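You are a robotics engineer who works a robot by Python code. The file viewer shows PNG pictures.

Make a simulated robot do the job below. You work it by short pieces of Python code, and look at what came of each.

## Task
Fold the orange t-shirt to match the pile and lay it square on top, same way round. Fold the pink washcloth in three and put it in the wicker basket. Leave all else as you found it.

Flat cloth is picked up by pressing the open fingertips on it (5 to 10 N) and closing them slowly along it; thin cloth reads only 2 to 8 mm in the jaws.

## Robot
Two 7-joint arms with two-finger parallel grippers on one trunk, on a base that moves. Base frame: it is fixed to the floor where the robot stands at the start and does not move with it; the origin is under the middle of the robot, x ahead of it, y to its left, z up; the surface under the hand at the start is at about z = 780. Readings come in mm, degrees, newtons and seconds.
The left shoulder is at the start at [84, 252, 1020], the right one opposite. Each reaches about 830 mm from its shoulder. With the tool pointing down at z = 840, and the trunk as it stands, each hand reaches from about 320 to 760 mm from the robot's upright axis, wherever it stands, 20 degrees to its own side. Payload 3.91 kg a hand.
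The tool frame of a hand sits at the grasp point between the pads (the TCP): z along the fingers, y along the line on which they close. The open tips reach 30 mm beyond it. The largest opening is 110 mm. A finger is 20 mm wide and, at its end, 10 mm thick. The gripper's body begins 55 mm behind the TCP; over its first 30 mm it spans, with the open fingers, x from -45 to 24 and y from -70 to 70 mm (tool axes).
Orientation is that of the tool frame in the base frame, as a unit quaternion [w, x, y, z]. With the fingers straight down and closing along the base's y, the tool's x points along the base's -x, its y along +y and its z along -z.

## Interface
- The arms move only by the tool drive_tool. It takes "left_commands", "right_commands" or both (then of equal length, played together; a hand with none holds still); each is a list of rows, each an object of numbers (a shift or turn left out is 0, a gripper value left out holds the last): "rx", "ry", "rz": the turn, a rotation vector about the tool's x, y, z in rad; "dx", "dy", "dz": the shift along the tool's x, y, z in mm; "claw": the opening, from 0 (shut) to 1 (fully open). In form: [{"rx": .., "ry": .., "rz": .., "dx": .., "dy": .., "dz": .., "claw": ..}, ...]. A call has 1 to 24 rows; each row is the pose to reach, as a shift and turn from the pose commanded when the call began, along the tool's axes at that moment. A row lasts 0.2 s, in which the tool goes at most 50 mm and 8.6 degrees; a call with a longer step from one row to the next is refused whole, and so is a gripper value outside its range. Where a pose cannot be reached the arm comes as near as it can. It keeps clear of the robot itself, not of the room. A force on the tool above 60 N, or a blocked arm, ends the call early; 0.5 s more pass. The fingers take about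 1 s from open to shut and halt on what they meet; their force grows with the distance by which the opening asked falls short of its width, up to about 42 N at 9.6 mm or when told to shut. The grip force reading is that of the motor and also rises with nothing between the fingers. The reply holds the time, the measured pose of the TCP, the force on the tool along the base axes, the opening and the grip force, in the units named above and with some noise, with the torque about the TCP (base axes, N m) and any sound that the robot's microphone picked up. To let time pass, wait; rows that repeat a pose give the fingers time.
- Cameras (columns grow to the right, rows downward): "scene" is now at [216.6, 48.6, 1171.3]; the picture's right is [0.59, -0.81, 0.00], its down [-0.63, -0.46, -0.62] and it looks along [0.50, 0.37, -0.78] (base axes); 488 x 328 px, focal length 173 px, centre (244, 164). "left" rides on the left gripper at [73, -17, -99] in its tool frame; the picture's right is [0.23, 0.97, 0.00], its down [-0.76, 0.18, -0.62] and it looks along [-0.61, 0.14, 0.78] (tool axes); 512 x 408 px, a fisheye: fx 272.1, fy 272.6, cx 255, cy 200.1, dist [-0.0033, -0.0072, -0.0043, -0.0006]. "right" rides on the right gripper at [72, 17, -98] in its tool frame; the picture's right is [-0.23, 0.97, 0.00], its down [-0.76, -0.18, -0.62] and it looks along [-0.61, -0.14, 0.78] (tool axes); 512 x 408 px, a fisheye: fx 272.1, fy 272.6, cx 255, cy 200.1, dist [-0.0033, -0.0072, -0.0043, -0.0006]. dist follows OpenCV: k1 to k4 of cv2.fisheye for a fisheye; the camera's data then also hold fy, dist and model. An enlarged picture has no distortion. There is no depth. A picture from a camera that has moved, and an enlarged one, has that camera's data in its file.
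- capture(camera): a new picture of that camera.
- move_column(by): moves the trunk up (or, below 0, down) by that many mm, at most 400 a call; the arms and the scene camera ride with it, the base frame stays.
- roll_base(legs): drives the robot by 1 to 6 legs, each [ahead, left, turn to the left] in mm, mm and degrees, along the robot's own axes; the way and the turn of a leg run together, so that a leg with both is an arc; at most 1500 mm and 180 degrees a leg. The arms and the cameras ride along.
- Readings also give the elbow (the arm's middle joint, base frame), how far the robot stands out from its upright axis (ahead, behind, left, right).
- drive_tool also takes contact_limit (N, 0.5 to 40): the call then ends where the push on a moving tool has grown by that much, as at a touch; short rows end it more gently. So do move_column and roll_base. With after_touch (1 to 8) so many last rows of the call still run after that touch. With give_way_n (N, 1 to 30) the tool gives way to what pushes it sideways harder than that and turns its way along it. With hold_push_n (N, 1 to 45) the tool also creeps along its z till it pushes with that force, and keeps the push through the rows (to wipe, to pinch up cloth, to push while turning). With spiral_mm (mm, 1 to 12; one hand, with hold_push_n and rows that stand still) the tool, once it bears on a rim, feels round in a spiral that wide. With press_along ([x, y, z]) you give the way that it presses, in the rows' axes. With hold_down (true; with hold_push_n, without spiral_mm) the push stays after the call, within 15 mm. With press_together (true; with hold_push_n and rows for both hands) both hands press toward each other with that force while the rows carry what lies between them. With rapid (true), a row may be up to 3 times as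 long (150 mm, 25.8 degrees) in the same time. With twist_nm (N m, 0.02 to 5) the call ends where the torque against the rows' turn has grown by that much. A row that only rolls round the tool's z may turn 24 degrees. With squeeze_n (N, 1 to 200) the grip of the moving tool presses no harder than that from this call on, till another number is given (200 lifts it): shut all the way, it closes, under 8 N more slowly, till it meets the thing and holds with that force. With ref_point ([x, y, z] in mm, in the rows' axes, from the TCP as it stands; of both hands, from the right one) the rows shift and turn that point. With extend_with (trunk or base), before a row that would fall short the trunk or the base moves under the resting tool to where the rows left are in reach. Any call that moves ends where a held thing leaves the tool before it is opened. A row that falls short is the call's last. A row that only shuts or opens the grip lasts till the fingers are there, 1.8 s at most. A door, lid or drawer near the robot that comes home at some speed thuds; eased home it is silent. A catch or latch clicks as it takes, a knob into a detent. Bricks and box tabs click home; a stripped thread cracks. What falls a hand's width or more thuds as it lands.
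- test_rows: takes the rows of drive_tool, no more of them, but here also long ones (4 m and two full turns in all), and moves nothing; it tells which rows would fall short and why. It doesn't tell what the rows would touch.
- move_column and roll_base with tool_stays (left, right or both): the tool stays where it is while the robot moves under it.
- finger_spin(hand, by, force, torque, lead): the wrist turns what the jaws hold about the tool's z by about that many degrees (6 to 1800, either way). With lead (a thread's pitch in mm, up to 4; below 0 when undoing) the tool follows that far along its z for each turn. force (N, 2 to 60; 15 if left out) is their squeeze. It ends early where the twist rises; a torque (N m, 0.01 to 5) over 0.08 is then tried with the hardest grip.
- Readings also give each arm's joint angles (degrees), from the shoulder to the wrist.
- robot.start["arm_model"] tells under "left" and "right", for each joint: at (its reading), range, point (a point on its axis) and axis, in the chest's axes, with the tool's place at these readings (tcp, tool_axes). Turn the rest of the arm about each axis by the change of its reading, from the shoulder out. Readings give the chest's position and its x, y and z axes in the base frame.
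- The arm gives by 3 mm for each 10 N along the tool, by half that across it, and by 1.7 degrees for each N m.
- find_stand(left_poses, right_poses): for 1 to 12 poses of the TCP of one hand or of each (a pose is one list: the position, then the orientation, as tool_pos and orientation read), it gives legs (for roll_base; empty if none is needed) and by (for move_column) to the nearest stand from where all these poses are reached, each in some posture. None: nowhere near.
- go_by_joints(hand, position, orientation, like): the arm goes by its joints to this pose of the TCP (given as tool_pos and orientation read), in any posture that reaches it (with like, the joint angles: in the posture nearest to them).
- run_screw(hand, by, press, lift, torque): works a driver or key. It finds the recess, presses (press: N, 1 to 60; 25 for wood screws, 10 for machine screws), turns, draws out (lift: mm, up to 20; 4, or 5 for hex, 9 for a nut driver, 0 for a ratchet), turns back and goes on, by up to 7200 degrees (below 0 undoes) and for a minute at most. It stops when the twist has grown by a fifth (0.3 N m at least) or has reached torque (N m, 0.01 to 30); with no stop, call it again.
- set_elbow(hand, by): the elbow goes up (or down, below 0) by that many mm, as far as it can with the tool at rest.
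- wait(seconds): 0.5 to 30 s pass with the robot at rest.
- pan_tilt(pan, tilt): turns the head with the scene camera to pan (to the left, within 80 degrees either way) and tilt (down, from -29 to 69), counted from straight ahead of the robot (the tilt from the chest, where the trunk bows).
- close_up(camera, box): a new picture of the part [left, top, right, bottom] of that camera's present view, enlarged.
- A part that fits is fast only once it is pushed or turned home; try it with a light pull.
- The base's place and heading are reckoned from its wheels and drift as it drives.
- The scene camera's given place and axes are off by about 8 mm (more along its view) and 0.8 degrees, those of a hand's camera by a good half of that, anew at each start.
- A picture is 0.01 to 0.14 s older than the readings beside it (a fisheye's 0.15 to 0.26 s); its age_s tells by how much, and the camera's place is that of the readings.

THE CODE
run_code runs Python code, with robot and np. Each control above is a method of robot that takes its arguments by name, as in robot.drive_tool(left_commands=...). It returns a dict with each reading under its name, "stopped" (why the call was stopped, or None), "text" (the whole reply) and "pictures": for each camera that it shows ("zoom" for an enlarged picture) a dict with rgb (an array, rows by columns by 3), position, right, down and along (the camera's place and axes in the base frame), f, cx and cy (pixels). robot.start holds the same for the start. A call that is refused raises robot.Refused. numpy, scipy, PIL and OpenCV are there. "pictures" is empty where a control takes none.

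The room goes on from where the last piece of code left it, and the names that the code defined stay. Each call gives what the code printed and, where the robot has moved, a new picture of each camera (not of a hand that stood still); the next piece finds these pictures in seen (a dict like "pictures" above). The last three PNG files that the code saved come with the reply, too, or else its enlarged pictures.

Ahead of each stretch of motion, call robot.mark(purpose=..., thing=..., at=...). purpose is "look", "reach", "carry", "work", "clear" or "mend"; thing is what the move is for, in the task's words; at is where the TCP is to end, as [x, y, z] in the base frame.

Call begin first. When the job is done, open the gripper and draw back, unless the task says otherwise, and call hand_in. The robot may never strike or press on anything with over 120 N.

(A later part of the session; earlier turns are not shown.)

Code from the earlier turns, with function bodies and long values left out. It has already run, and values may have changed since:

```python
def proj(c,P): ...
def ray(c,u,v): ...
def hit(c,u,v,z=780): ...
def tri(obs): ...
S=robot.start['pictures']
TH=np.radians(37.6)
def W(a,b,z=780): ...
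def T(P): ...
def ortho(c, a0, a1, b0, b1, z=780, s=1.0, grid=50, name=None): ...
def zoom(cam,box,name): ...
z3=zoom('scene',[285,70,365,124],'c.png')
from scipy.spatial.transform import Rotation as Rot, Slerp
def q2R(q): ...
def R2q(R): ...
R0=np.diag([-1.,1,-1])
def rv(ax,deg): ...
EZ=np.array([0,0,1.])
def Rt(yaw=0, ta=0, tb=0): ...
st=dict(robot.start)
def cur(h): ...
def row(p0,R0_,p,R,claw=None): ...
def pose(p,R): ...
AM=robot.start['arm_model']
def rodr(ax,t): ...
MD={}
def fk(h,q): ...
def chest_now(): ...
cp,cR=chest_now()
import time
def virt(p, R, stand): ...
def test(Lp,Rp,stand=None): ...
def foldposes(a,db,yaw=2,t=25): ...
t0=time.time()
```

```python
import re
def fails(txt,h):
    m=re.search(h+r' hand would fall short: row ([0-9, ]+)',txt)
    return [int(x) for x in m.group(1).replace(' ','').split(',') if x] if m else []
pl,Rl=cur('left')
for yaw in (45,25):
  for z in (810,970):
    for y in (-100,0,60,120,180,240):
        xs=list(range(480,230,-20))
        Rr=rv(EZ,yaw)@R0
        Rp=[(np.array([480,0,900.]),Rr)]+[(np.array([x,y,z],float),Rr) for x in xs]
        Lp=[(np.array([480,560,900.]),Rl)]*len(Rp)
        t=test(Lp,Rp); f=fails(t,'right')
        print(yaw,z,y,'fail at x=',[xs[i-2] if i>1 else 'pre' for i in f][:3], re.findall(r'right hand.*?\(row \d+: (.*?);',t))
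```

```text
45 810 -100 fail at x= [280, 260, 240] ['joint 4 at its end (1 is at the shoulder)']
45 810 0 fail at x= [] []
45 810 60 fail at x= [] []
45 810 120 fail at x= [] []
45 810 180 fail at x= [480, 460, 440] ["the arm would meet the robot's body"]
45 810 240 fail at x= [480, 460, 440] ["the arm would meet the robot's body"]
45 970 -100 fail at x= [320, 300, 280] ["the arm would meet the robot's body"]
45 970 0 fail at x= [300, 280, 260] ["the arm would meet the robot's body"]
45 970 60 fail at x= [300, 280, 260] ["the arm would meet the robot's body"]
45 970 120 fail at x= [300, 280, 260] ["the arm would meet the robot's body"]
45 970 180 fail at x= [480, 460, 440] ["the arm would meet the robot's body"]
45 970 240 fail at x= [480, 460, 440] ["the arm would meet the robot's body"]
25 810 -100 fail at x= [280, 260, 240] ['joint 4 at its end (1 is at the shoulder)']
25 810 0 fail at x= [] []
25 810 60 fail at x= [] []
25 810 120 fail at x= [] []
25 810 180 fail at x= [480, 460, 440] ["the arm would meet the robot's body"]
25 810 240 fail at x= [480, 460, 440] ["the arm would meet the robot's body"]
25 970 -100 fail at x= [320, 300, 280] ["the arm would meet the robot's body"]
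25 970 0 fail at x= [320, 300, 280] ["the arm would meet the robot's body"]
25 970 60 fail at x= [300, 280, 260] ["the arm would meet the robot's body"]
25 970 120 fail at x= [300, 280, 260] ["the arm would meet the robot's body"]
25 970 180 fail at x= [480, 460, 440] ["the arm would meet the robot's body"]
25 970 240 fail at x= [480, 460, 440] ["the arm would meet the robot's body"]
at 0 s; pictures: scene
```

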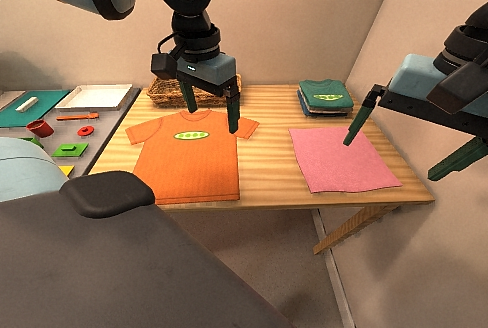

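```python
def ik(h,p,R,q0,iters=60,w_null=None):
    m=MD[h]; q=np.array(q0,float)
    for _ in range(iters):
        pp,RR,pts,axs=fk(h,q)
        e=np.r_[p-pp,200*Rot.from_matrix(R@RR.T).as_rotvec()]
        if np.linalg.norm(e)<0.3: break
        J=np.vstack([np.cross(axs,pp-pts).T,200*axs.T])
        dq=J.T@np.linalg.solve(J@J.T+100*np.eye(6),e)
        dq=np.degrees(dq); dq*=min(1,20/max(np.abs(dq).max(),1e-9))
        q=np.clip(q+dq,m['rng'][:,0],m['rng'][:,1])
    return q,np.linalg.norm(e)
def tochest(p,R,stand,chest=None):
    c0=np.array([68.2,0,1031.8]) if chest is None else chest[0]
    cR0=np.array(robot.start['chest axes']).T if chest is None else chest[1]
    Rs=rv(EZ,np.degrees(TH)+stand[2]); c=W(stand[0],stand[1],0)+Rs@c0; Rc=Rs@cR0
    return Rc.T@(p-c),Rc.T@R,c,Rc
def margin(h,q): r=MD[h]['rng']; return np.minimum(q-r[:,0],r[:,1]-q)
def seeds(h):
    s=1 if h=='right' else -1
    out=[]
    for q1,q2,q3 in [(145,16,-88),(110,30,-70),(80,30,-50),(60,20,-20),(100,55,-80),(130,45,-95)]:
        for q5,q6 in [(-70,90),(90,-90)]:
            for q7 in (-100,0,100): out.append([q1,q2,s*q3,80,s*q5,q6,s*q7])
    return out
def sols(h,p,R,stand):
    pc,Rc,c,RC=tochest(p,R,stand); out=[]
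    for s in seeds(h):
        q,e=ik(h,pc,Rc,s,30)
        if e<1: out.append((margin(h,q).min(),q,T(c+RC@fk(h,q)[2][3])))
    out.sort(key=lambda x:-x[0]); return out
def track(h,poses,stand,q0,show=True):
    q=np.array(q0,float); worst=999
    for p,R in [x[:2] for x in poses]:
        pc,Rc,c,RC=tochest(p,R,stand); q,e=ik(h,pc,Rc,q); worst=min(worst,margin(h,q).min() if e<1 else -e)
        if show: print(T(p).round(),q.round(),'err',round(e,1),'elbow',T(c+RC@fk(h,q)[2][3]).round())
    return worst
stand=(70,70,-40)
for h,a in (('left',740),('right',435)):
    for b,z,t in [(-14,810,0),(40,960,0),(-135,820,20),(25,810,0),(-135,960,0),(30,820,-20)]:
        s=sols(h,W(a,b,z),Rt(2,0,t),stand)
        print(h,b,z,t,[(round(x[0]),x[1].round().tolist(),x[2].round().tolist()) for x in s[:2]])
```

```text
left -14 810 0 [(1, [98.0, -22.0, 54.0, 90.0, -63.0, -113.0, -12.0], [454.0, -57.0, 893.0]), (1, [98.0, -22.0, 54.0, 90.0, -63.0, -113.0, -12.0], [454.0, -58.0, 894.0])]
left 40 960 0 [(0, [123.0, -21.0, 65.0, 91.0, 91.0, 115.0, 153.0], [481.0, -70.0, 1023.0]), (0, [122.0, -21.0, 64.0, 91.0, 92.0, 115.0, 153.0], [482.0, -70.0, 1021.0])]
left -135 820 20 [(3, [105.0, -20.0, 44.0, 51.0, -70.0, -112.0, 18.0], [471.0, -63.0, 934.0]), (3, [105.0, -20.0, 44.0, 51.0, -70.0, -112.0, 18.0], [471.0, -63.0, 934.0])]
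left 25 810 0 [(2, [98.0, -21.0, 56.0, 94.0, 115.0, 113.0, 161.0], [462.0, -52.0, 891.0]), (1, [98.0, -20.0, 56.0, 94.0, -64.0, -114.0, -19.0], [462.0, -51.0, 889.0])]
left -135 960 0 []
left 30 820 -20 [(3, [137.0, -20.0, 109.0, 100.0, 97.0, 86.0, 142.0], [486.0, -61.0, 1079.0]), (3, [137.0, -20.0, 108.0, 100.0, 97.0, 87.0, 142.0], [486.0, -61.0, 1078.0])]
right -14 810 0 [(7, [119.0, -16.0, -89.0, 91.0, -95.0, 92.0, -115.0], [288.0, -285.0, 990.0]), (7, [118.0, -16.0, -88.0, 91.0, -96.0, 94.0, -115.0], [287.0, -285.0, 985.0])]
right 40 960 0 []
right -135 820 20 [(33, [121.0, 10.0, -90.0, 99.0, 100.0, -75.0, 45.0], [210.0, -412.0, 1000.0]), (33, [122.0, 10.0, -91.0, 99.0, -79.0, 74.0, -135.0], [211.0, -412.0, 1006.0])]
right 25 810 0 [(1, [119.0, -22.0, -90.0, 87.0, -95.0, 92.0, -113.0], [298.0, -251.0, 993.0]), (1, [118.0, -22.0, -89.0, 87.0, -96.0, 93.0, -113.0], [297.0, -251.0, 986.0])]
right -135 960 0 [(24, [145.0, 1.0, -89.0, 94.0, 111.0, -90.0, 51.0], [226.0, -362.0, 1138.0]), (24, [144.0, 1.0, -88.0, 94.0, 110.0, -91.0, 51.0], [227.0, -363.0, 1133.0])]
right 30 820 -20 []
at 0 s; pictures: none, as the robot has not moved
```

```python
def aik(h,p,R,sw):
    # chest-frame pose; sw: array of swivel angles (deg; 0 = elbow 'up' in world, + = outward). returns q for both wrist branches, elbow
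    s=1 if h=='left' else -1
    Sh=np.array([20,252.*s,0]); Wc=p-190*R[:,2]; d=Wc-Sh; D=np.linalg.norm(d)
    l1=np.hypot(30,333); l2=np.hypot(30,307)
    c=(D*D-l1*l1-l2*l2)/(2*l1*l2)
    if c>0.998: return None
    q4=np.arccos(c)+np.arctan2(30,333)+np.arctan2(30,307)
    R4=rodr([0,-1,0],q4); e0=np.array([30,0,-333.]); w0=e0+R4@np.array([-30,0,-307.])
    n0=w0/np.linalg.norm(w0); u0=np.cross([0,1,0],n0); 
    if u0@(np.array([0,0,-1.])-n0*(-n0[2]))<0: u0=-u0
    F0=np.column_stack([n0,u0,np.cross(n0,u0)])
    n=d/D; up=np.array([-0.5683,0,0.8228]); up=up-n*(up@n); up/=np.linalg.norm(up); out=np.cross(up,n)*s
    sw=np.radians(sw); U=np.cos(sw)[:,None]*up+np.sin(sw)[:,None]*out
    F=np.stack([np.tile(n,(len(sw),1)),U,np.cross(n,U)],-1); Rs=F@F0.T
    e=Rot.from_matrix(Rs).as_euler('YXZ',degrees=True)
    q1=-e[:,0]; q2=e[:,1]*s; q3=e[:,2]*s
    q1=np.where(q1<-120,q1+360,q1)
    Rw=np.transpose(Rs@R4,(0,2,1))@R@R0.T
    w=Rot.from_matrix(Rw).as_euler('ZYZ',degrees=True)
    wrap=lambda x:(x+180)%360-180
    A=np.column_stack([q1,q2,q3,np.full(len(sw),np.degrees(q4)),w[:,0]*s,-w[:,1],w[:,2]*s])
    B=A.copy(); B[:,4]=wrap(A[:,4]+180); B[:,5]=-A[:,5]; B[:,6]=wrap(A[:,6]+180)
    return A,B,Sh+Rs@e0
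SW=np.arange(-30,181,3.)
def best(h,p,R,stand,br,chest=None):
    pc,Rc,c,RC=tochest(p,R,stand,chest); o=aik(h,pc,Rc,SW)
    if o is None: return -99,None,None,None
    Q=o[br]; r=MD[h]['rng']; mg=np.minimum(Q-r[:,0],r[:,1]-Q).min(1); i=mg.argmax()
    ok=SW[mg>2]
    return mg[i],Q[i],T(c+RC@o[2][i]),((ok.min(),ok.max()) if len(ok) else None)
p,R=cur('right'); pc,Rc,c,RC=tochest(p,R,(0,0,-37.4)); o=aik('right',pc,Rc,np.arange(0,120,10.)); print(o[1].round()); 
print(np.linalg.norm(fk('right',o[1][5])[0]-pc), np.abs(fk('right',o[1][5])[1]-Rc).max())
p,R=cur('left'); pc,Rc,c,RC=tochest(p,R,(0,0,-37.4)); o=aik('left',pc,Rc,np.arange(0,120,10.)); print(np.linalg.norm(fk('left',o[0][5])[0]-pc), np.abs(fk('left',o[0][5])[1]-Rc).max())
def report(h,poses,stand,brs=(0,1),chest=None):
    for br in brs:
        print(h,'branch',br)
        for x in poses:
            m,q,e,rg=best(h,x[0],x[1],stand,br,chest)
            print('  ',T(x[0]).round(),round(m),None if q is None else (q.round().tolist(),e.round().tolist(),rg and (float(rg[0]),float(rg[1]))))
def sidep(a,F=-135): return [(W(a,b,z),Rt(2,0,t)) for b,z,t in [(-14,810,0),(F+175,960,0),(F+10,820,20),(F+160,810,0),(F,960,0),(F+150,820,-20)]]
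report('left',sidep(740),(70,70,-40)); report('right',sidep(435),(70,70,-40))
```

```text
[[ 190.  -12. -155.   90.   -0.   63. -152.]
 [ 187.   -6. -148.   90.  -11.   64. -144.]
 [ 183.   -1. -141.   90.  -21.   66. -136.]
 [ 178.    4. -133.   90.  -30.   69. -129.]
 [ 173.    8. -125.   90.  -39.   73. -123.]
 [ 167.   12. -117.   90.  -47.   78. -117.]
 [ 161.   15. -108.   90.  -55.   84. -113.]
 [ 154.   16.  -99.   90.  -62.   90. -109.]
 [ 147.   17.  -90.   90.  -69.   97. -106.]
 [ 140.   16.  -80.   90.  -75.  104. -103.]
 [ 133.   14.  -71.   90.  -81.  111. -102.]
 [ 127.   12.  -62.   90.  -88.  118. -101.]]
0.2714515536057584 0.00010824503727152428
0.3919604657595397 0.0002278890466907808
left branch 0
   [740. -14. 810.] 34 ([136.0, 55.0, -110.0, 90.0, 97.0, -80.0, 75.0], [624.0, 267.0, 1052.0], (54.0, 123.0))
   [740.  40. 960.] 17 ([152.0, 61.0, -106.0, 91.0, 103.0, -98.0, 71.0], [604.0, 313.0, 1100.0], (75.0, 105.0))
   [ 740. -125.  820.] 22 ([136.0, 20.0, -122.0, 55.0, 108.0, -93.0, 70.0], [600.0, 76.0, 1069.0], (39.0, 102.0))
   [740.  25. 810.] 33 ([134.0, 61.0, -107.0, 94.0, 94.0, -82.0, 74.0], [616.0, 304.0, 1043.0], (57.0, 123.0))
   [ 740. -135.  960.] 22 ([147.0, 31.0, -108.0, 64.0, 110.0, -93.0, 72.0], [608.0, 142.0, 1125.0], (42.0, 111.0))
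   [740.  15. 820.] 45 ([119.0, 71.0, -87.0, 99.0, 96.0, -70.0, 69.0], [598.0, 354.0, 1009.0], (-30.0, 147.0))
left branch 1
   [740. -14. 810.] 34 ([136.0, 55.0, -110.0, 90.0, -83.0, 80.0, -105.0], [624.0, 267.0, 1052.0], (54.0, 123.0))
   [740.  40. 960.] 17 ([152.0, 61.0, -106.0, 91.0, -77.0, 98.0, -109.0], [604.0, 313.0, 1100.0], (75.0, 105.0))
   [ 740. -125.  820.] 22 ([136.0, 20.0, -122.0, 55.0, -72.0, 93.0, -110.0], [600.0, 76.0, 1069.0], (39.0, 102.0))
   [740.  25. 810.] 33 ([134.0, 61.0, -107.0, 94.0, -86.0, 82.0, -106.0], [616.0, 304.0, 1043.0], (57.0, 123.0))
   [ 740. -135.  960.] 22 ([147.0, 31.0, -108.0, 64.0, -70.0, 93.0, -108.0], [608.0, 142.0, 1125.0], (42.0, 111.0))
   [740.  15. 820.] 45 ([119.0, 71.0, -87.0, 99.0, -84.0, 70.0, -111.0], [598.0, 354.0, 1009.0], (-30.0, 147.0))
right branch 0
   [435. -14. 810.] 7 ([121.0, -16.0, -91.0, 91.0, 86.0, -91.0, 65.0], [289.0, -285.0, 999.0], (54.0, 123.0))
   [435.  40. 960.] 0 ([155.0, -23.0, -89.0, 81.0, 120.0, -84.0, 60.0], [269.0, -219.0, 1170.0], None)
   [ 435. -125.  820.] 32 ([121.0, 9.0, -89.0, 99.0, 99.0, -75.0, 47.0], [215.0, -407.0, 997.0], (33.0, 141.0))
   [435.  25. 810.] 1 ([118.0, -22.0, -89.0, 87.0, 84.0, -93.0, 67.0], [298.0, -251.0, 989.0], None)
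   [ 435. -135.  960.] 24 ([146.0, 1.0, -90.0, 94.0, 111.0, -89.0, 50.0], [225.0, -360.0, 1143.0], (45.0, 105.0))
   [435.  15. 820.] -8 ([118.0, -31.0, -90.0, 80.0, 77.0, -111.0, 67.0], [305.0, -200.0, 990.0], None)
right branch 1
   [435. -14. 810.] 7 ([121.0, -16.0, -91.0, 91.0, -94.0, 91.0, -115.0], [289.0, -285.0, 999.0], (54.0, 123.0))
   [435.  40. 960.] 0 ([155.0, -23.0, -89.0, 81.0, -60.0, 84.0, -120.0], [269.0, -219.0, 1170.0], None)
   [ 435. -125.  820.] 32 ([121.0, 9.0, -89.0, 99.0, -81.0, 75.0, -133.0], [215.0, -407.0, 997.0], (33.0, 141.0))
   [435.  25. 810.] 1 ([118.0, -22.0, -89.0, 87.0, -96.0, 93.0, -113.0], [298.0, -251.0, 989.0], None)
   [ 435. -135.  960.] 24 ([146.0, 1.0, -90.0, 94.0, -69.0, 89.0, -130.0], [225.0, -360.0, 1143.0], (45.0, 105.0))
   [435.  15. 820.] -8 ([118.0, -31.0, -90.0, 80.0, -103.0, 111.0, -113.0], [305.0, -200.0, 990.0], None)
at 0 s; pictures: none, as the robot has not moved
```

```python
SW=np.arange(30,151,6.)
def worst(h,poses,stand,br,chest=None): return min(best(h,x[0],x[1],stand,br,chest)[0] for x in poses)
def rframe(p,stand): return rv(EZ,np.degrees(TH)+stand[2]).T@(p-W(stand[0],stand[1],0))
res=[]
for F in (-135,-170):
  for a0 in (40,70,100):
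    for b0 in (-50,0,40,80,120):
        for hd in (-40,-32,-25,-18,-10):
            s=(a0,b0,hd)
            xmin=min(rframe(x[0],s)[0] for x in sidep(435,F) if x[0][2]>900)
            res.append((round(min(worst('left',sidep(740,F),s,0),worst('right',sidep(435,F),s,1))),F,s,round(xmin)))
res.sort(key=lambda x:-x[0])
for x in res[:25]: print(x)
def tip2tcp(p,R): return p-30*R[:,2]
def pilep(side,bc=-100):
    yaw=-90*side
    o=[(W(590,bc+60*side,780),Rt(yaw)),(W(600,bc+60*side,990),Rt(yaw,20)),(W(890,-425+60*side,1010),Rt(yaw,55)),(W(810,-425+60*side,930),Rt(yaw,55)),(W(745,-425+60*side,845),Rt(yaw,55))]
    return [(tip2tcp(*x),x[1]) for x in o]
res=[]
for a0 in (60,90,120,150):
    for b0 in (-120,-160,-200,-240):
        for hd in (-35,-27,-20,-12,-5):
            s=(a0,b0,hd)
            res.append(([round(worst('left',pilep(1),s,br)) for br in (0,1)],[round(worst('right',pilep(-1),s,br)) for br in (0,1)],s))
res.sort(key=lambda x:-min(max(x[0]),max(x[1])))
for x in res[:20]: print(x)
```

```text
(8, -170, (100, 120, -40), 331)
(4, -135, (100, 0, -18), 306)
(4, -135, (100, 40, -25), 304)
(4, -135, (100, 80, -32), 305)
(3, -135, (100, -50, -10), 314)
(3, -170, (100, 0, -25), 302)
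(3, -170, (100, 40, -32), 303)
(2, -135, (70, 80, -32), 331)
(2, -135, (100, 120, -40), 308)
(2, -170, (70, 0, -25), 329)
(2, -170, (100, 80, -40), 305)
(1, -170, (70, 40, -32), 328)
(1, -170, (100, -50, -18), 302)
(0, -135, (70, 120, -40), 331)
(-1, -170, (70, 80, -40), 328)
(-3, -135, (100, 0, -25), 287)
(-3, -135, (100, 40, -32), 284)
(-4, -135, (70, 0, -25), 314)
(-4, -135, (100, 80, -40), 282)
(-4, -170, (100, 0, -32), 281)
(-5, -135, (70, -50, -18), 319)
(-5, -135, (70, 40, -32), 310)
(-5, -135, (100, -50, -18), 291)
(-5, -170, (70, 0, -32), 307)
(-5, -170, (100, 40, -40), 279)
([15, 1], [14, 4], (120, -200, -12))
([14, 5], [17, -2], (150, -240, -5))
([11, -5], [16, 10], (120, -120, -20))
([11, 8], [16, 1], (120, -240, -5))
([11, -2], [21, 0], (150, -160, -12))
([10, 5], [11, 8], (90, -200, -12))
([10, -4], [15, 1], (150, -200, -12))
([11, -4], [9, 9], (120, -160, -20))
([9, -1], [18, 6], (150, -120, -20))
([8, 2], [8, 1], (150, -240, -12))
([12, -2], [6, 6], (90, -160, -20))
([13, 5], [6, 5], (120, -240, -12))
([6, -5], [12, 6], (150, -160, -20))
([6, -1], [19, -4], (150, -200, -5))
([14, 9], [4, 4], (90, -240, -12))
([4, -5], [5, 5], (150, -200, -20))
([3, -3], [20, 5], (120, -160, -12))
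([3, 1], [9, 9], (150, -120, -27))
([9, -3], [2, 2], (120, -200, -20))
([1, -5], [3, 3], (150, -160, -27))
at 0 s; pictures: none, as the robot has not moved
```

```python
SW=np.arange(20,161,4.)
def sidep(a,F=-135,t1=20,t2=20,H=955): return [(W(a,b,z),Rt(2,0,t)) for b,z,t in [(-14,810,0),(F+170,H,0),(F+10,820,t1),(F+160,810,0),(F,H,0),(F+150,820,-t2)]]
res=[]
for F in (-135,-165):
  for a0 in (60,80,100):
    for b0 in (-40,0,40,80,120):
        for hd in (-38,-32,-26,-20,-14,-8):
            s=(a0,b0,hd)
            xmin=min(rframe(x[0],s)[0] for x in sidep(435,F) if x[0][2]>900)
            if xmin<318: continue
            res.append((round(worst('left',sidep(738,F),s,0)),round(worst('right',sidep(435,F,20,8),s,1)),F,s,round(xmin)))
res.sort(key=lambda x:-min(x[:2]))
for x in res[:12]: print(x)
s=res[0][3];F=res[0][2]
report('left',sidep(738,F),s,(0,)); report('right',sidep(435,F,20,8),s,(1,))
report('left',pilep(1),(120,-180,-14)); report('right',pilep(-1),(120,-180,-14))
```

```text
(17, 15, -165, (100, 80, -32), 324)
(16, 15, -165, (100, 120, -38), 335)
(20, 9, -135, (80, 40, -26), 321)
(20, 9, -135, (80, 80, -32), 325)
(19, 9, -135, (80, 120, -38), 332)
(14, 8, -135, (80, -40, -14), 326)
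(17, 8, -135, (80, 0, -20), 322)
(19, 8, -165, (80, 80, -38), 326)
(20, 7, -165, (80, 40, -32), 320)
(18, 6, -165, (60, 0, -26), 335)
(19, 6, -165, (60, 40, -32), 337)
(18, 6, -165, (60, 80, -38), 342)
left branch 0
   [738. -14. 810.] 36 ([134.0, 41.0, -109.0, 87.0, 98.0, -78.0, 78.0], [637.0, 272.0, 1057.0], (44.0, 124.0))
   [738.   5. 955.] 22 ([148.0, 42.0, -104.0, 85.0, 107.0, -93.0, 75.0], [622.0, 290.0, 1119.0], (52.0, 108.0))
   [ 738. -155.  820.] 17 ([129.0, -6.0, -123.0, 24.0, 112.0, -98.0, 60.0], [554.0, 26.0, 1030.0], (36.0, 132.0))
   [738.  -5. 810.] 35 ([135.0, 42.0, -109.0, 88.0, 98.0, -78.0, 78.0], [636.0, 280.0, 1058.0], (48.0, 124.0))
   [ 738. -165.  955.] 24 ([145.0, 9.0, -113.0, 47.0, 118.0, -91.0, 67.0], [586.0, 103.0, 1128.0], (32.0, 120.0))
   [738. -15. 820.] 46 ([124.0, 53.0, -93.0, 95.0, 95.0, -68.0, 75.0], [628.0, 338.0, 1016.0], (52.0, 148.0))
right branch 1
   [435. -14. 810.] 19 ([121.0, -4.0, -91.0, 107.0, -93.0, 90.0, -103.0], [345.0, -309.0, 1001.0], (32.0, 120.0))
   [435.   5. 955.] 17 ([152.0, -6.0, -90.0, 101.0, -64.0, 83.0, -109.0], [320.0, -280.0, 1169.0], (48.0, 104.0))
   [ 435. -155.  820.] 30 ([139.0, 25.0, -109.0, 114.0, -70.0, 57.0, -134.0], [237.0, -440.0, 1086.0], (32.0, 136.0))
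   [435.  -5. 810.] 18 ([121.0, -5.0, -91.0, 106.0, -93.0, 90.0, -103.0], [349.0, -301.0, 1001.0], (32.0, 120.0))
   [ 435. -165.  955.] 24 ([144.0, 20.0, -89.0, 110.0, -70.0, 91.0, -123.0], [251.0, -412.0, 1129.0], (52.0, 104.0))
   [435. -15. 820.] 15 ([122.0, -8.0, -90.0, 104.0, -94.0, 99.0, -102.0], [354.0, -286.0, 1006.0], (32.0, 108.0))
left branch 0
   [590. -40. 810.] 17 ([149.0, 55.0, -123.0, 127.0, 94.0, -72.0, -8.0], [520.0, 246.0, 1093.0], (56.0, 116.0))
   [ 590.  -40. 1018.] 13 ([151.0, 57.0, -82.0, 130.0, 100.0, -102.0, -4.0], [504.0, 256.0, 1114.0], (84.0, 100.0))
   [ 865. -365. 1027.] 16 ([137.0, -7.0, -90.0, 44.0, 49.0, -75.0, -21.0], [556.0, -102.0, 1090.0], (24.0, 156.0))
   [ 785. -365.  947.] 24 ([129.0, 1.0, -90.0, 73.0, 39.0, -88.0, -4.0], [580.0, -61.0, 1045.0], (20.0, 160.0))
   [ 720. -365.  862.] 24 ([127.0, 1.0, -101.0, 86.0, 39.0, -91.0, 14.0], [580.0, -62.0, 1028.0], (20.0, 160.0))
left branch 1
   [590. -40. 810.] 3 ([89.0, 53.0, -52.0, 127.0, -102.0, 109.0, 169.0], [507.0, 242.0, 907.0], (56.0, 116.0))
   [ 590.  -40. 1018.] -2 ([170.0, 57.0, -105.0, 130.0, -76.0, 91.0, 174.0], [473.0, 262.0, 1163.0], None)
   [ 865. -365. 1027.] 16 ([133.0, -7.0, -79.0, 44.0, -141.0, 78.0, 155.0], [558.0, -104.0, 1072.0], (24.0, 120.0))
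   [ 785. -365.  947.] 7 ([161.0, -14.0, -140.0, 73.0, -95.0, 54.0, -165.0], [500.0, -119.0, 1190.0], (20.0, 160.0))
   [ 720. -365.  862.] 17 ([142.0, -5.0, -119.0, 86.0, -125.0, 78.0, -155.0], [560.0, -86.0, 1103.0], (20.0, 160.0))
right branch 0
   [ 590. -160.  810.] 14 ([122.0, -9.0, -90.0, 79.0, 87.0, -90.0, -16.0], [475.0, -446.0, 1003.0], (36.0, 128.0))
   [ 590. -160. 1018.] 17 ([152.0, -6.0, -87.0, 86.0, 97.0, -88.0, -11.0], [440.0, -455.0, 1171.0], (48.0, 104.0))
   [ 865. -485. 1027.] 41 ([128.0, 18.0, -73.0, 61.0, 57.0, -59.0, -58.0], [437.0, -599.0, 1049.0], (36.0, 160.0))
   [ 785. -485.  947.] 52 ([117.0, 33.0, -73.0, 91.0, 45.0, -63.0, -42.0], [390.0, -667.0, 990.0], (40.0, 160.0))
   [ 720. -485.  862.] 37 ([133.0, 40.0, -110.0, 107.0, 35.0, -50.0, -10.0], [357.0, -699.0, 1051.0], (44.0, 160.0))
right branch 1
   [ 590. -160.  810.] 11 ([139.0, -12.0, -110.0, 79.0, -71.0, 71.0, 161.0], [468.0, -429.0, 1089.0], (36.0, 128.0))
   [ 590. -160. 1018.] 6 ([162.0, -6.0, -98.0, 86.0, -71.0, 77.0, 166.0], [412.0, -446.0, 1217.0], (48.0, 104.0))
   [ 865. -485. 1027.] 41 ([128.0, 18.0, -73.0, 61.0, -123.0, 59.0, 122.0], [437.0, -599.0, 1049.0], (36.0, 160.0))
   [ 785. -485.  947.] 31 ([120.0, 33.0, -77.0, 91.0, -133.0, 61.0, 140.0], [388.0, -670.0, 1004.0], (52.0, 156.0))
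   [ 720. -485.  862.] 18 ([113.0, 42.0, -83.0, 107.0, -146.0, 60.0, 154.0], [347.0, -703.0, 969.0], (44.0, 148.0))
at 0 s; pictures: none, as the robot has not moved
```

```python
def upd(r,quiet=False):
    global st
    for k,v in r.items():
        if k not in ('pictures','text'): st[k]=v
    if not quiet:
        print('stopped:',r.get('stopped'),'| t',st['clock'])
        for h in ('left','right'):
            p,R=cur(h); print(h,'tip',T(p+30*R[:,2]).round(1),'F',st[h+'_force'],'open',st[h+'_opening'],'grip',st[h+'_grip_force'],'q',np.round(st[h+'_joint angles']).tolist(),'elb',T(st[h+'_elbow']).round())
    return r
def stand_now():
    x,y,hd=st['robot x, y, heading']; t=T([x,y,0]); return (t[0],t[1],hd-np.degrees(TH))
def leg_to(s):
    n=stand_now(); d=rframe(W(s[0],s[1],0),n)[:2]; th=np.radians(s[2]-n[2])
    if abs(th)>1e-3:
        V=np.array([[np.sin(th),-(1-np.cos(th))],[1-np.cos(th),np.sin(th)]])/th; d=np.linalg.solve(V,d)
    return [float(d[0]),float(d[1]),float(np.degrees(th))]
S1=(90,20,-24)
print(worst('left',sidep(738,-150),S1,0),worst('right',sidep(435,-150,20,8),S1,1),[rframe(x[0],S1).round() for x in sidep(435,-150)])
lg=leg_to(S1); print(lg)
robot.mark(purpose='reach',thing='orange t-shirt',at=W(738,-14,810).tolist())
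r=upd(robot.roll_base(legs=[lg])); print(r['text']); print(stand_now())
```

```text
18.678254773492583 10.18289395375419 [array([329., 109., 810.]), array([315., 140., 955.]), array([380.,  -6., 820.]), array([319., 131., 810.]), array([384., -15., 955.]), array([323., 122., 820.])]
[68.2006264534198, 62.982675726943135, 13.399999999999999]
stopped: None | t 1.6
left tip [603.7  98.3 945.3] F [0.3, -0.4, -0.1] open 110.0 grip 0.1 q [8.0, 130.0, 39.0, 119.0, 124.0, -78.0, 48.0] elb [ 488.  380. 1214.]
right tip [ 528.8 -218.5  969.7] F [0.0, -0.1, -0.1] open 110.0 grip 0.1 q [145.0, 16.0, -88.0, 90.0, -70.0, 98.0, -105.0] elb [ 314. -433. 1137.]
clock: 1.6
left_tool_pos: [418.3, 446.2, 975.3]
left_orientation: [0.0, -0.111, 0.994, 0.0]
left_force: [0.3, -0.4, -0.1]
left_ft_torque: [0.07, 0.04, 0.01]
left_opening: 110.0
left_grip_force: 0.1
left_joint angles: [7.8, 130.1, 38.8, 119.0, 123.5, -77.8, 47.8]
left_elbow: [155.1, 599.0, 1213.9]
right_tool_pos: [552.3, 149.7, 999.7]
right_orientation: [-0.001, -0.115, 0.993, -0.003]
right_force: [0.0, -0.1, -0.1]
right_ft_torque: [0.01, 0.0, 0.0]
right_opening: 110.0
right_grip_force: 0.1
right_joint angles: [145.2, 16.3, -87.7, 89.5, -70.1, 98.3, -105.4]
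right_elbow: [513.0, -150.9, 1137.1]
trunk travel left (down, up): [-280.0, 234.0]
robot x, y, heading: [59.4, 72.9, 12.9]
stands out: [540.0, 320.0, 580.0, 380.0]
chest position: [127.8, 86.6, 1031.7]
chest axes: [[0.8022, 0.1824, -0.5686], [-0.222, 0.9751, -0.0003], [0.5543, 0.1264, 0.8226]]
head pan, tilt: [36.3, 51.5]
(np.float64(91.54158726370073), np.float64(21.51529226485811), np.float64(-24.700000000000003))
at 2 s; pictures: scene, right, left
```

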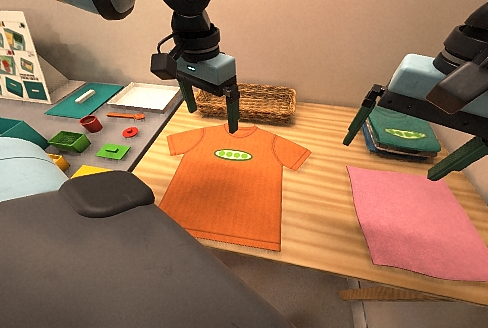

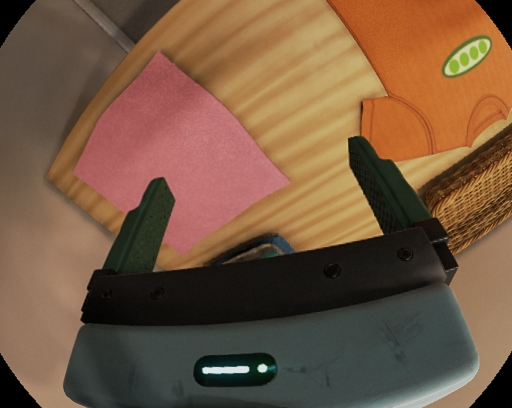

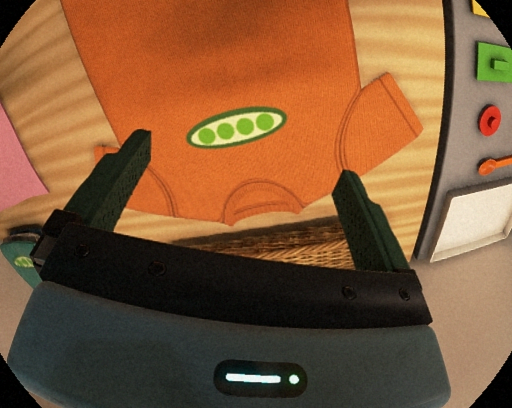

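```python
S2=dict(seen)
ortho(S2['left'],360,860,-230,360,z=782,s=1.6,name='a.png')
ortho(S2['scene'],360,860,-230,360,z=782,s=1.6,name='b.png')
z7=zoom('scene',[355,92,455,168],'c.png')
sn=stand_now()
m,qL,e,rg=best('left',W(738,-10,900),Rt(2),sn,0); print(m,qL.round(),e)
q0=np.array(st['left_joint angles']); cp,cR=chest_now()
for t in np.linspace(0,1,11):
    p,R,pts,_=fk('left',q0+(qL-q0)*t); print(round(t,1),T(cp+cR@(p+30*R[:,2])).round(),T(cp+cR@pts[3]).round(),T(cR@R[:,2]).round(2))
```

```text
26.72703587808735 [ 143.   37. -107.   83.  105.  -86.   70.] [ 594.35474362  262.70104326 1102.49781316]
0.0 [604.  99. 945.] [ 489.  381. 1214.] [-0.  0. -1.]
0.1 [643. 166. 958.] [ 454.  438. 1190.] [ 0.04 -0.1  -0.99]
0.2 [665. 221. 948.] [ 430.  480. 1147.] [ 0.05 -0.22 -0.97]
0.3 [677. 247. 919.] [ 423.  503. 1093.] [ 0.03 -0.34 -0.94]
0.4 [687. 241. 881.] [ 434.  506. 1039.] [-0.02 -0.45 -0.89]
0.5 [695. 204. 847.] [462. 488. 995.] [-0.1  -0.52 -0.85]
0.6 [700. 148. 825.] [500. 455. 971.] [-0.18 -0.53 -0.83]
0.7 [702.  87. 817.] [540. 409. 970.] [-0.25 -0.48 -0.84]
0.8 [704.  34. 820.] [574. 358. 995.] [-0.25 -0.36 -0.9 ]
0.9 [715.  -0. 836.] [ 594.  307. 1041.] [-0.17 -0.19 -0.97]
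1.0 [738. -13. 870.] [ 595.  260. 1102.] [-0. -0. -1.]
at 2 s; pictures: a.png, b.png, c.png
```

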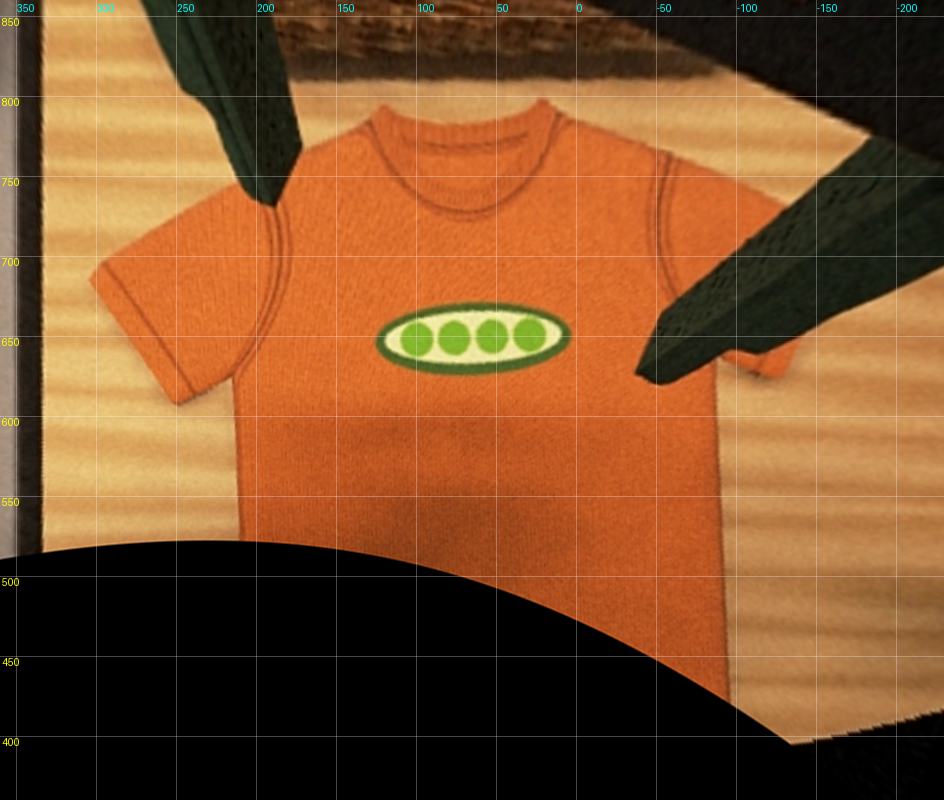

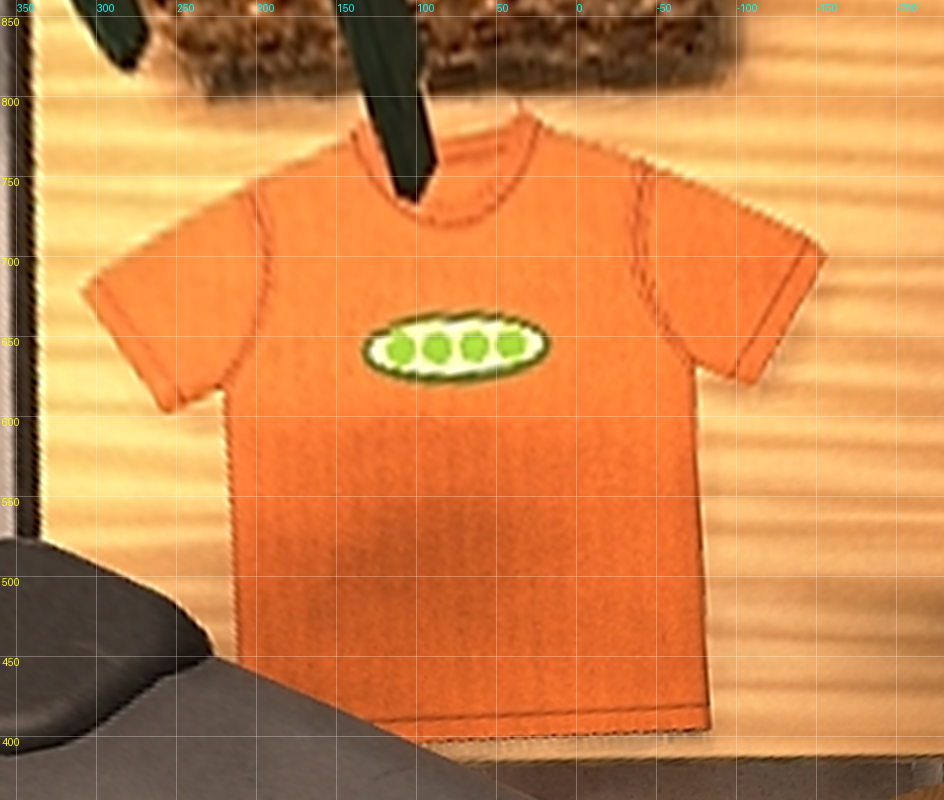

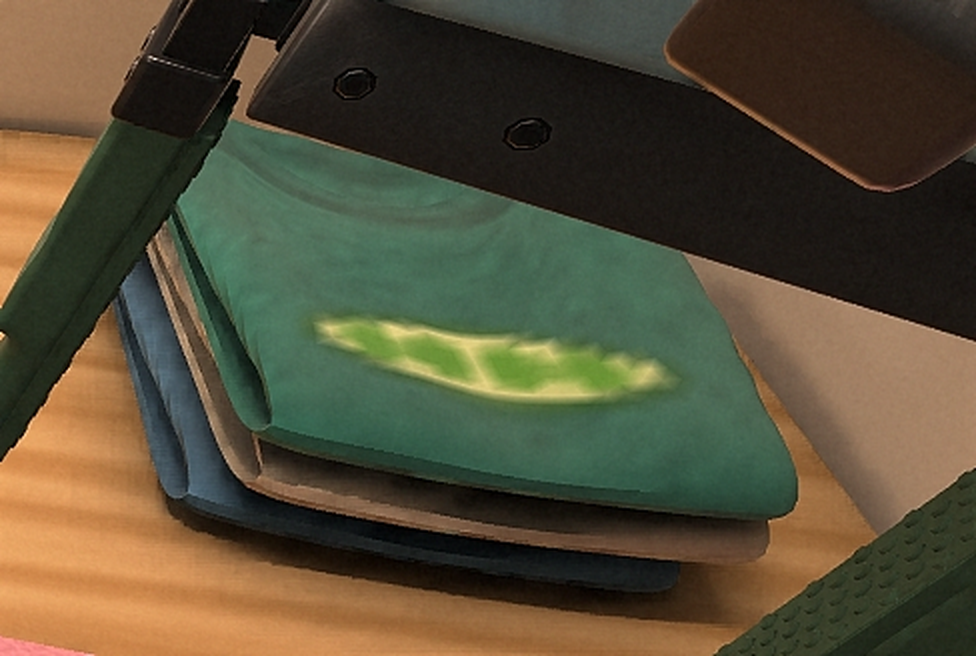

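```python
for n,(a,b) in dict(pl=((347,320),(317,324)),pr=((712,320),(678,378)),mid=((515,318),(470,345)),nl=((298,434),(263,430)),nr=((836,432),(797,502)),bl=((243,540),(180,497))).items():
    P,e=tri([(z3,a[0]/2,a[1]/2),(z7,b[0]/2,b[1]/2)]); print(n,T(P).round(1),np.round(e,1))
m,qL,e,rg=best('left',W(725,0,960),Rt(2),sn,0); print(m,qL.round(),e)
for t in np.linspace(0,1,11):
    p,R,pts,_=fk('left',q0+(qL-q0)*t); print(round(t,1),T(cp+cR@(p+30*R[:,2])).round(),T(cp+cR@pts[3]).round(),T(cR@R[:,2]).round(2))
robot.mark(purpose='reach',thing='orange t-shirt',at=W(738,-10,810).tolist())
r=upd(robot.go_by_joints(hand='left',position=W(725,0,960).tolist(),orientation=R2q(Rt(2)),like=qL.tolist()))
print(st['stands out'],st['chest position'])
```

```text
pl [ 800.6 -368.7  820.9] [0.9 0.9]
pr [ 787.2 -474.6  826.9] [0.5 0.5]
mid [ 807.3 -424.6  816.1] [0. 0.]
nl [ 746.2 -340.4  815.9] [0.2 0.2]
nr [ 744.9 -500.6  815.6] [0.7 0.7]
bl [ 754.2 -338.   773.7] [0.6 0.6]
21.31078132484639 [ 147.   39. -103.   84.  107.  -94.   71.] [ 586.93231412  274.36239904 1121.39041488]
0.0 [604.  99. 945.] [ 489.  381. 1214.] [-0.  0. -1.]
0.1 [641. 166. 962.] [ 453.  438. 1191.] [ 0.04 -0.09 -0.99]
0.2 [661. 220. 958.] [ 428.  480. 1149.] [ 0.05 -0.21 -0.98]
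0.3 [672. 248. 934.] [ 420.  503. 1096.] [ 0.03 -0.33 -0.94]
0.4 [681. 243. 903.] [ 432.  506. 1044.] [-0.02 -0.44 -0.9 ]
0.5 [690. 209. 875.] [ 460.  490. 1002.] [-0.1  -0.51 -0.85]
0.6 [697. 156. 860.] [498. 458. 980.] [-0.18 -0.53 -0.83]
0.7 [700.  98. 858.] [538. 414. 982.] [-0.24 -0.47 -0.85]
0.8 [702.  47. 869.] [ 572.  365. 1009.] [-0.24 -0.35 -0.9 ]
0.9 [709.  12. 892.] [ 590.  316. 1058.] [-0.17 -0.19 -0.97]
1.0 [725.  -3. 930.] [ 588.  271. 1121.] [-0. -0. -1.]
stopped: None | t 7.3
left tip [7.251e+02 8.000e-01 9.302e+02] F [-0.1, 0.1, 0.1] open 110.0 grip 0.1 q [144.0, 40.0, -98.0, 84.0, 105.0, -96.0, 71.0] elb [ 590.  275. 1110.]
right tip [ 528.6 -218.4  969.8] F [0.0, 0.0, -0.3] open 110.0 grip 0.1 q [145.0, 16.0, -88.0, 90.0, -70.0, 98.0, -105.0] elb [ 314. -433. 1137.]
[640.0, 320.0, 510.0, 380.0] [127.5, 86.4, 1032.4]
at 7 s; pictures: scene, left
```

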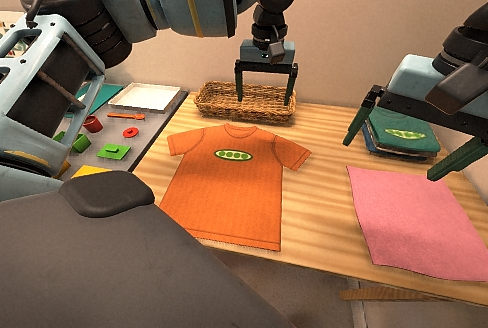

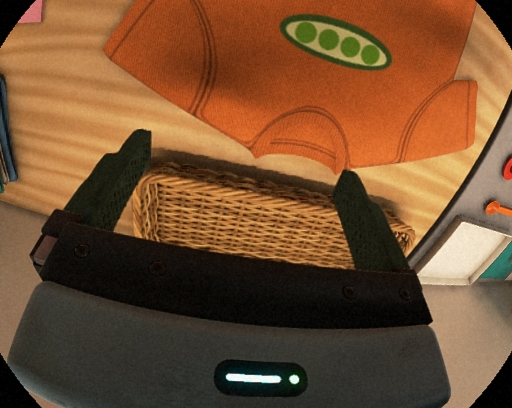

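```python
np.set_printoptions(suppress=True)
from scipy.interpolate import PchipInterpolator, CubicSpline
def tipnow(h): p,R=cur(h); return T(p+30*R[:,2])
def path(h,keys,n,ease=True,tk=None):
    # keys: list of ((a,b,z) of finger tips, R, opening mm or None); starts from the present pose
    p0,Ra=cur(h); P=[p0+30*Ra[:,2]]+[W(*k[0]) for k in keys]; Rs=[Ra]+[k[1] for k in keys]
    P=np.array(P)
    if tk is None:
        d=[max(np.linalg.norm(P[i+1]-P[i]),300*Rot.from_matrix(Rs[i].T@Rs[i+1]).magnitude(),1e-3) for i in range(len(keys))]
        tk=np.r_[0,np.cumsum(d)]
    tk=np.array(tk,float)/tk[-1]
    u=np.arange(1,n+1)/n
    if ease: u=0.55*u+0.45*(3*u**2-2*u**3)
    u=np.clip(u,0,1)
    pos=PchipInterpolator(tk,P)(u) if len(P)>2 else P[0]+u[:,None]*(P[1]-P[0])
    rot=Slerp(tk,Rot.from_matrix(np.array(Rs)))(u).as_matrix()
    if any(k[2] is not None for k in keys):
        o=[st[h+'_opening']]
        for k in keys: o.append(o[-1] if k[2] is None else k[2])
        op=np.clip(np.interp(u,tk,o)/110,0,1)
    else: op=[None]*n
    return [(pos[i]-30*rot[i][:,2],rot[i],op[i]) for i in range(n)]
def rows(h,pp): p0,Ra=cur(h); return [row(p0,Ra,*x) for x in pp]
def play(L=None,R=None,check=True,dry=False,**kw):
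    a={}
    if L: a['left_commands']=rows('left',L)
    if R: a['right_commands']=rows('right',R)
    if check or dry:
        t=robot.test_rows(**a)['text']
        if dry or 'fall short' in t:
            print('TEST:',t)
            if dry or check!='warn': return None
    return upd(robot.drive_tool(**a,**kw))
L=path('left',[((742,-11,800),Rt(2),50)],10)
R=path('right',[((450,-50,860),Rt(0),58),((432,-22,800),Rt(2),50)],10)
r=play(L,R)
print(st['stands out'])
```

```text
stopped: None | t 9.9
left tip [742.7 -11.5 799.7] F [0.2, -0.1, 0.4] open 50.0 grip 0.1 q [134.0, 38.0, -104.0, 83.0, 98.0, -82.0, 71.0] elb [ 603.  262. 1055.]
right tip [432.  -21.8 799.6] F [-0.1, 0.1, -0.1] open 49.0 grip 0.0 q [134.0, -6.0, -96.0, 106.0, -83.0, 81.0, -96.0] elb [ 386. -322. 1067.]
[650.0, 320.0, 510.0, 310.0]
at 10 s; pictures: scene, right, left
```

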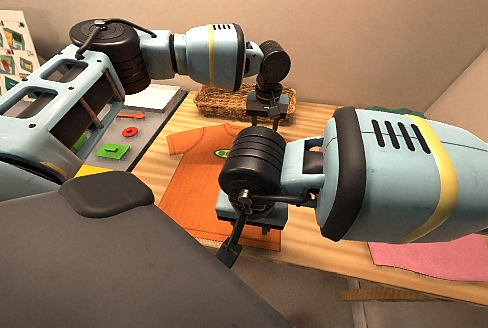

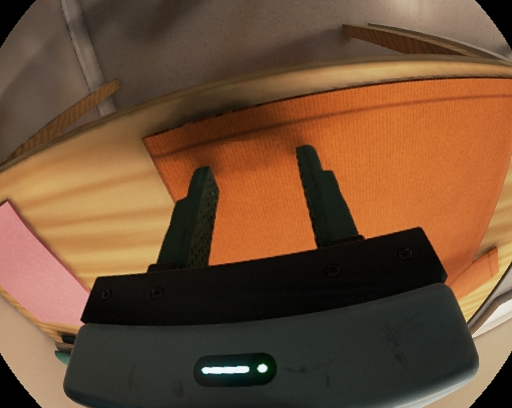

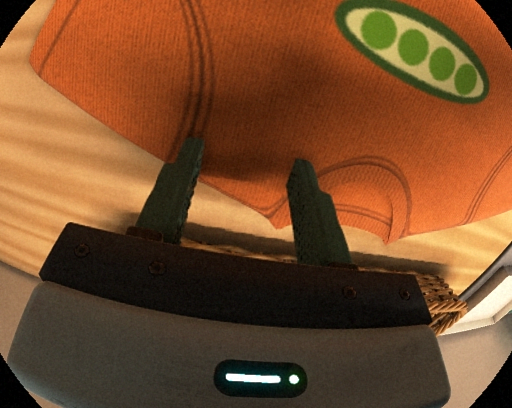

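```python
S3=dict(seen)
ortho(S3['left'],600,860,-200,200,z=782,s=2.2,grid=20,name='a.png')
ortho(S3['right'],340,600,-160,240,z=782,s=2.2,grid=20,name='b.png')
for nm,obs in dict(collarR=[(S3['left'],277,229),(S2['left'],229,226)],collarL=[(S3['left'],387,243),(S2['left'],298,213)],hemR=[(S3['right'],142,138),(S['left'],157,22)]).items():
    P,e=tri(obs); print(nm,T(P).round(1),np.round(e,1))
```

```text
collarR [795.1  19.2 788.8] [2.4 2.4]
collarL [795.2 121.4 782.4] [1.7 1.7]
hemR [406.4 -87.8 793.5] [5.4 5.4]
at 10 s; pictures: a.png, b.png
```

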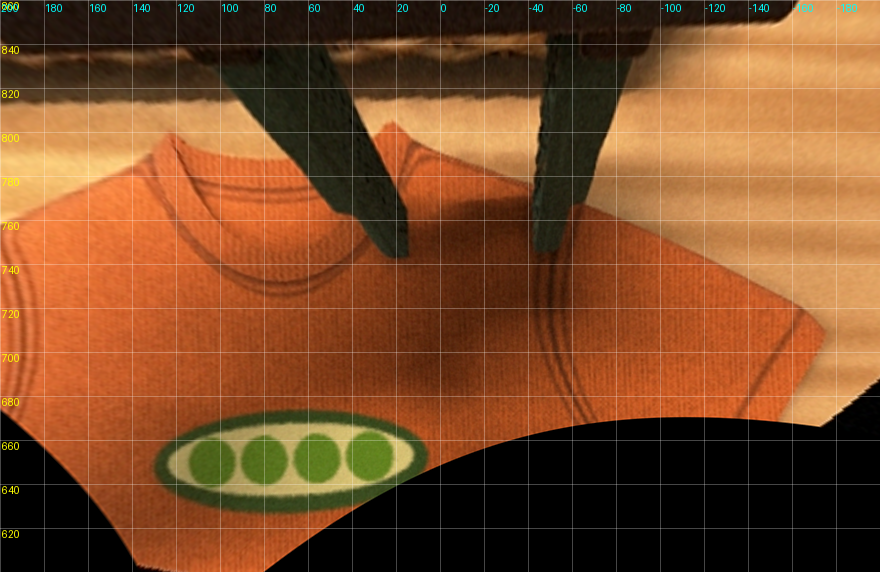

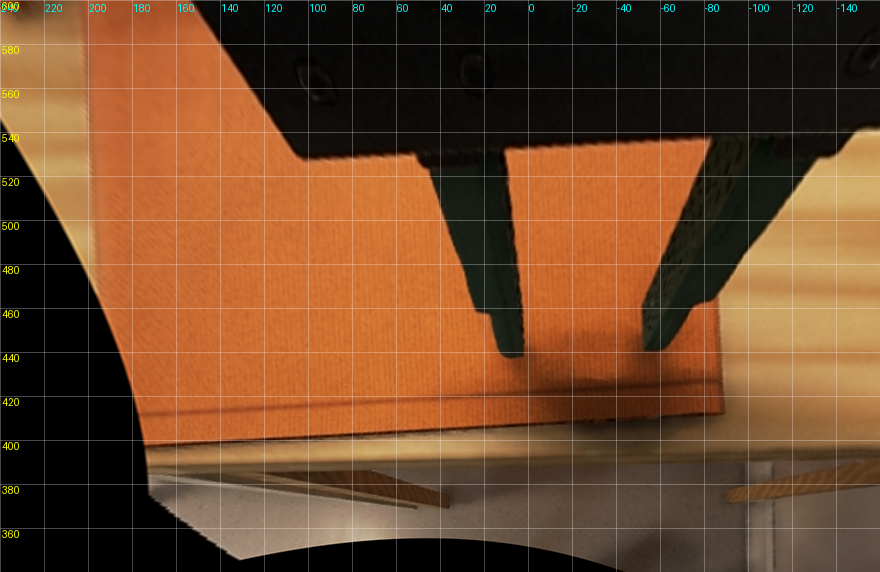

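```python
def still(n,**k): return [dict(dx=0.,dy=0.,dz=0.,**k) for _ in range(n)]
L=path('left',[((742,-10,790),Rt(2),None)],2); R=path('right',[((435,-22,786),Rt(2),None)],2)
L+= [L[-1]]*6; R+=[R[-1]]*6
r=play(L,R,hold_push_n=7)
print(r['text'][:400])
```

```text
stopped: None | t 11.8
left tip [742.1 -10.5 788.5] F [1.4, -0.2, 5.8] open 50.0 grip 0.1 q [133.0, 38.0, -104.0, 84.0, 97.0, -82.0, 71.0] elb [ 603.  262. 1049.]
right tip [434.5 -22.1 782.4] F [0.3, -0.8, 8.4] open 49.0 grip 0.0 q [132.0, -6.0, -98.0, 106.0, -85.0, 79.0, -95.0] elb [ 387. -322. 1057.]
clock: 11.8
left_tool_pos: [594.3, 444.4, 818.5]
left_orientation: [0.002, -0.337, 0.941, 0.001]
left_force: [1.4, -0.2, 5.8]
left_mean force: [-0.06, 0.6, 7.8]
left_ft_torque: [0.03, -0.01, 0.01]
left_opening: 50.0
left_grip_force: 0.1
left_joint angles: [132.6, 38.4, -104.0, 83.6, 97.0, -81.6, 70.6]
left_elbow: [318.0, 576.1, 1048.9]
right_tool_pos: [357.7, 247.5, 812.4]
right_orientation: [0.00
at 12 s; pictures: scene, right, left
```

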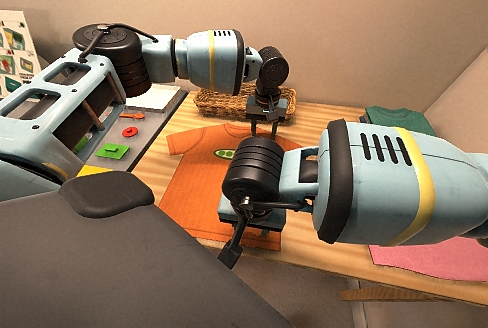

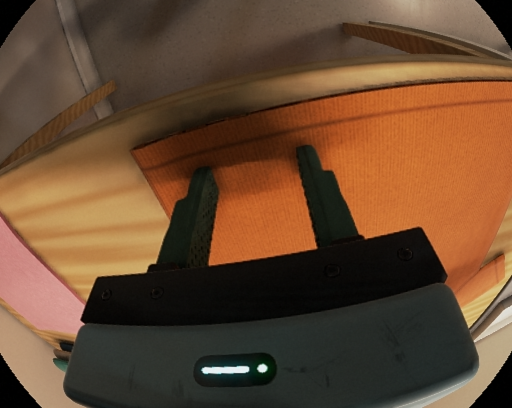

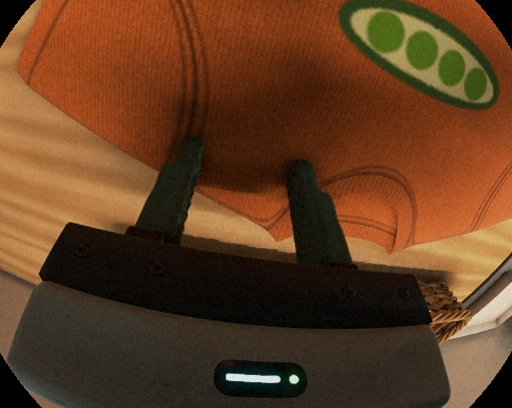

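```python
def closing(o0):
    os_=list(np.arange(o0-5,12,-5.))+[0,0,0]
    return [dict(dx=0.,dy=0.,dz=0.,claw=float(o/110)) for o in os_]
r=upd(robot.drive_tool(left_commands=closing(50),right_commands=closing(50),hold_push_n=7))
```

```text
stopped: None | t 24.7
left tip [741.5 -10.4 788.3] F [0.2, 0.7, 7.2] open 5.0 grip 5.4 q [132.0, 39.0, -104.0, 84.0, 96.0, -82.0, 71.0] elb [ 603.  264. 1047.]
right tip [434.7 -21.5 782.6] F [-0.1, 1.0, 6.9] open 4.5 grip 11.8 q [132.0, -6.0, -98.0, 106.0, -86.0, 79.0, -96.0] elb [ 386. -323. 1056.]
at 25 s; pictures: scene, right, left
```

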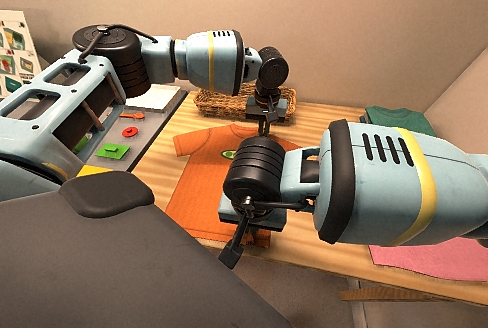

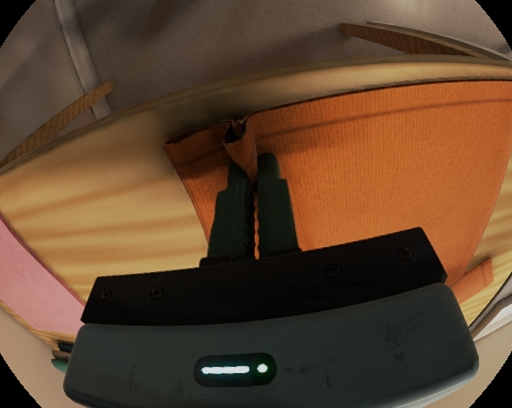

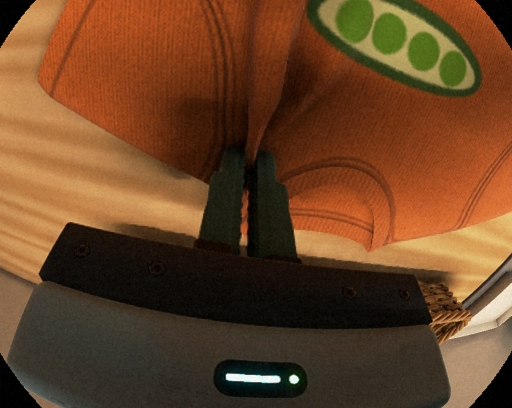

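```python
robot.mark(purpose='work',thing='orange t-shirt',at=W(742,-125,822).tolist())
L=path('left',[((742,-4,835),Rt(2),None),((741,30,943),Rt(2),None)],11); R=path('right',[((434,-15,829),Rt(2),None),((433,19,937),Rt(2),None)],11)
r=play(L,R)
```

```text
TEST: right hand would fall short: row 9, 10, 11 (row 9: the arm would meet the robot's body; short by 15.0 mm and 0.0 degrees; the last pose is in reach with the trunk moved by 50.0 mm; with extend_with the robot looks for a place from which the rows are in reach)
at 25 s; pictures: scene
```

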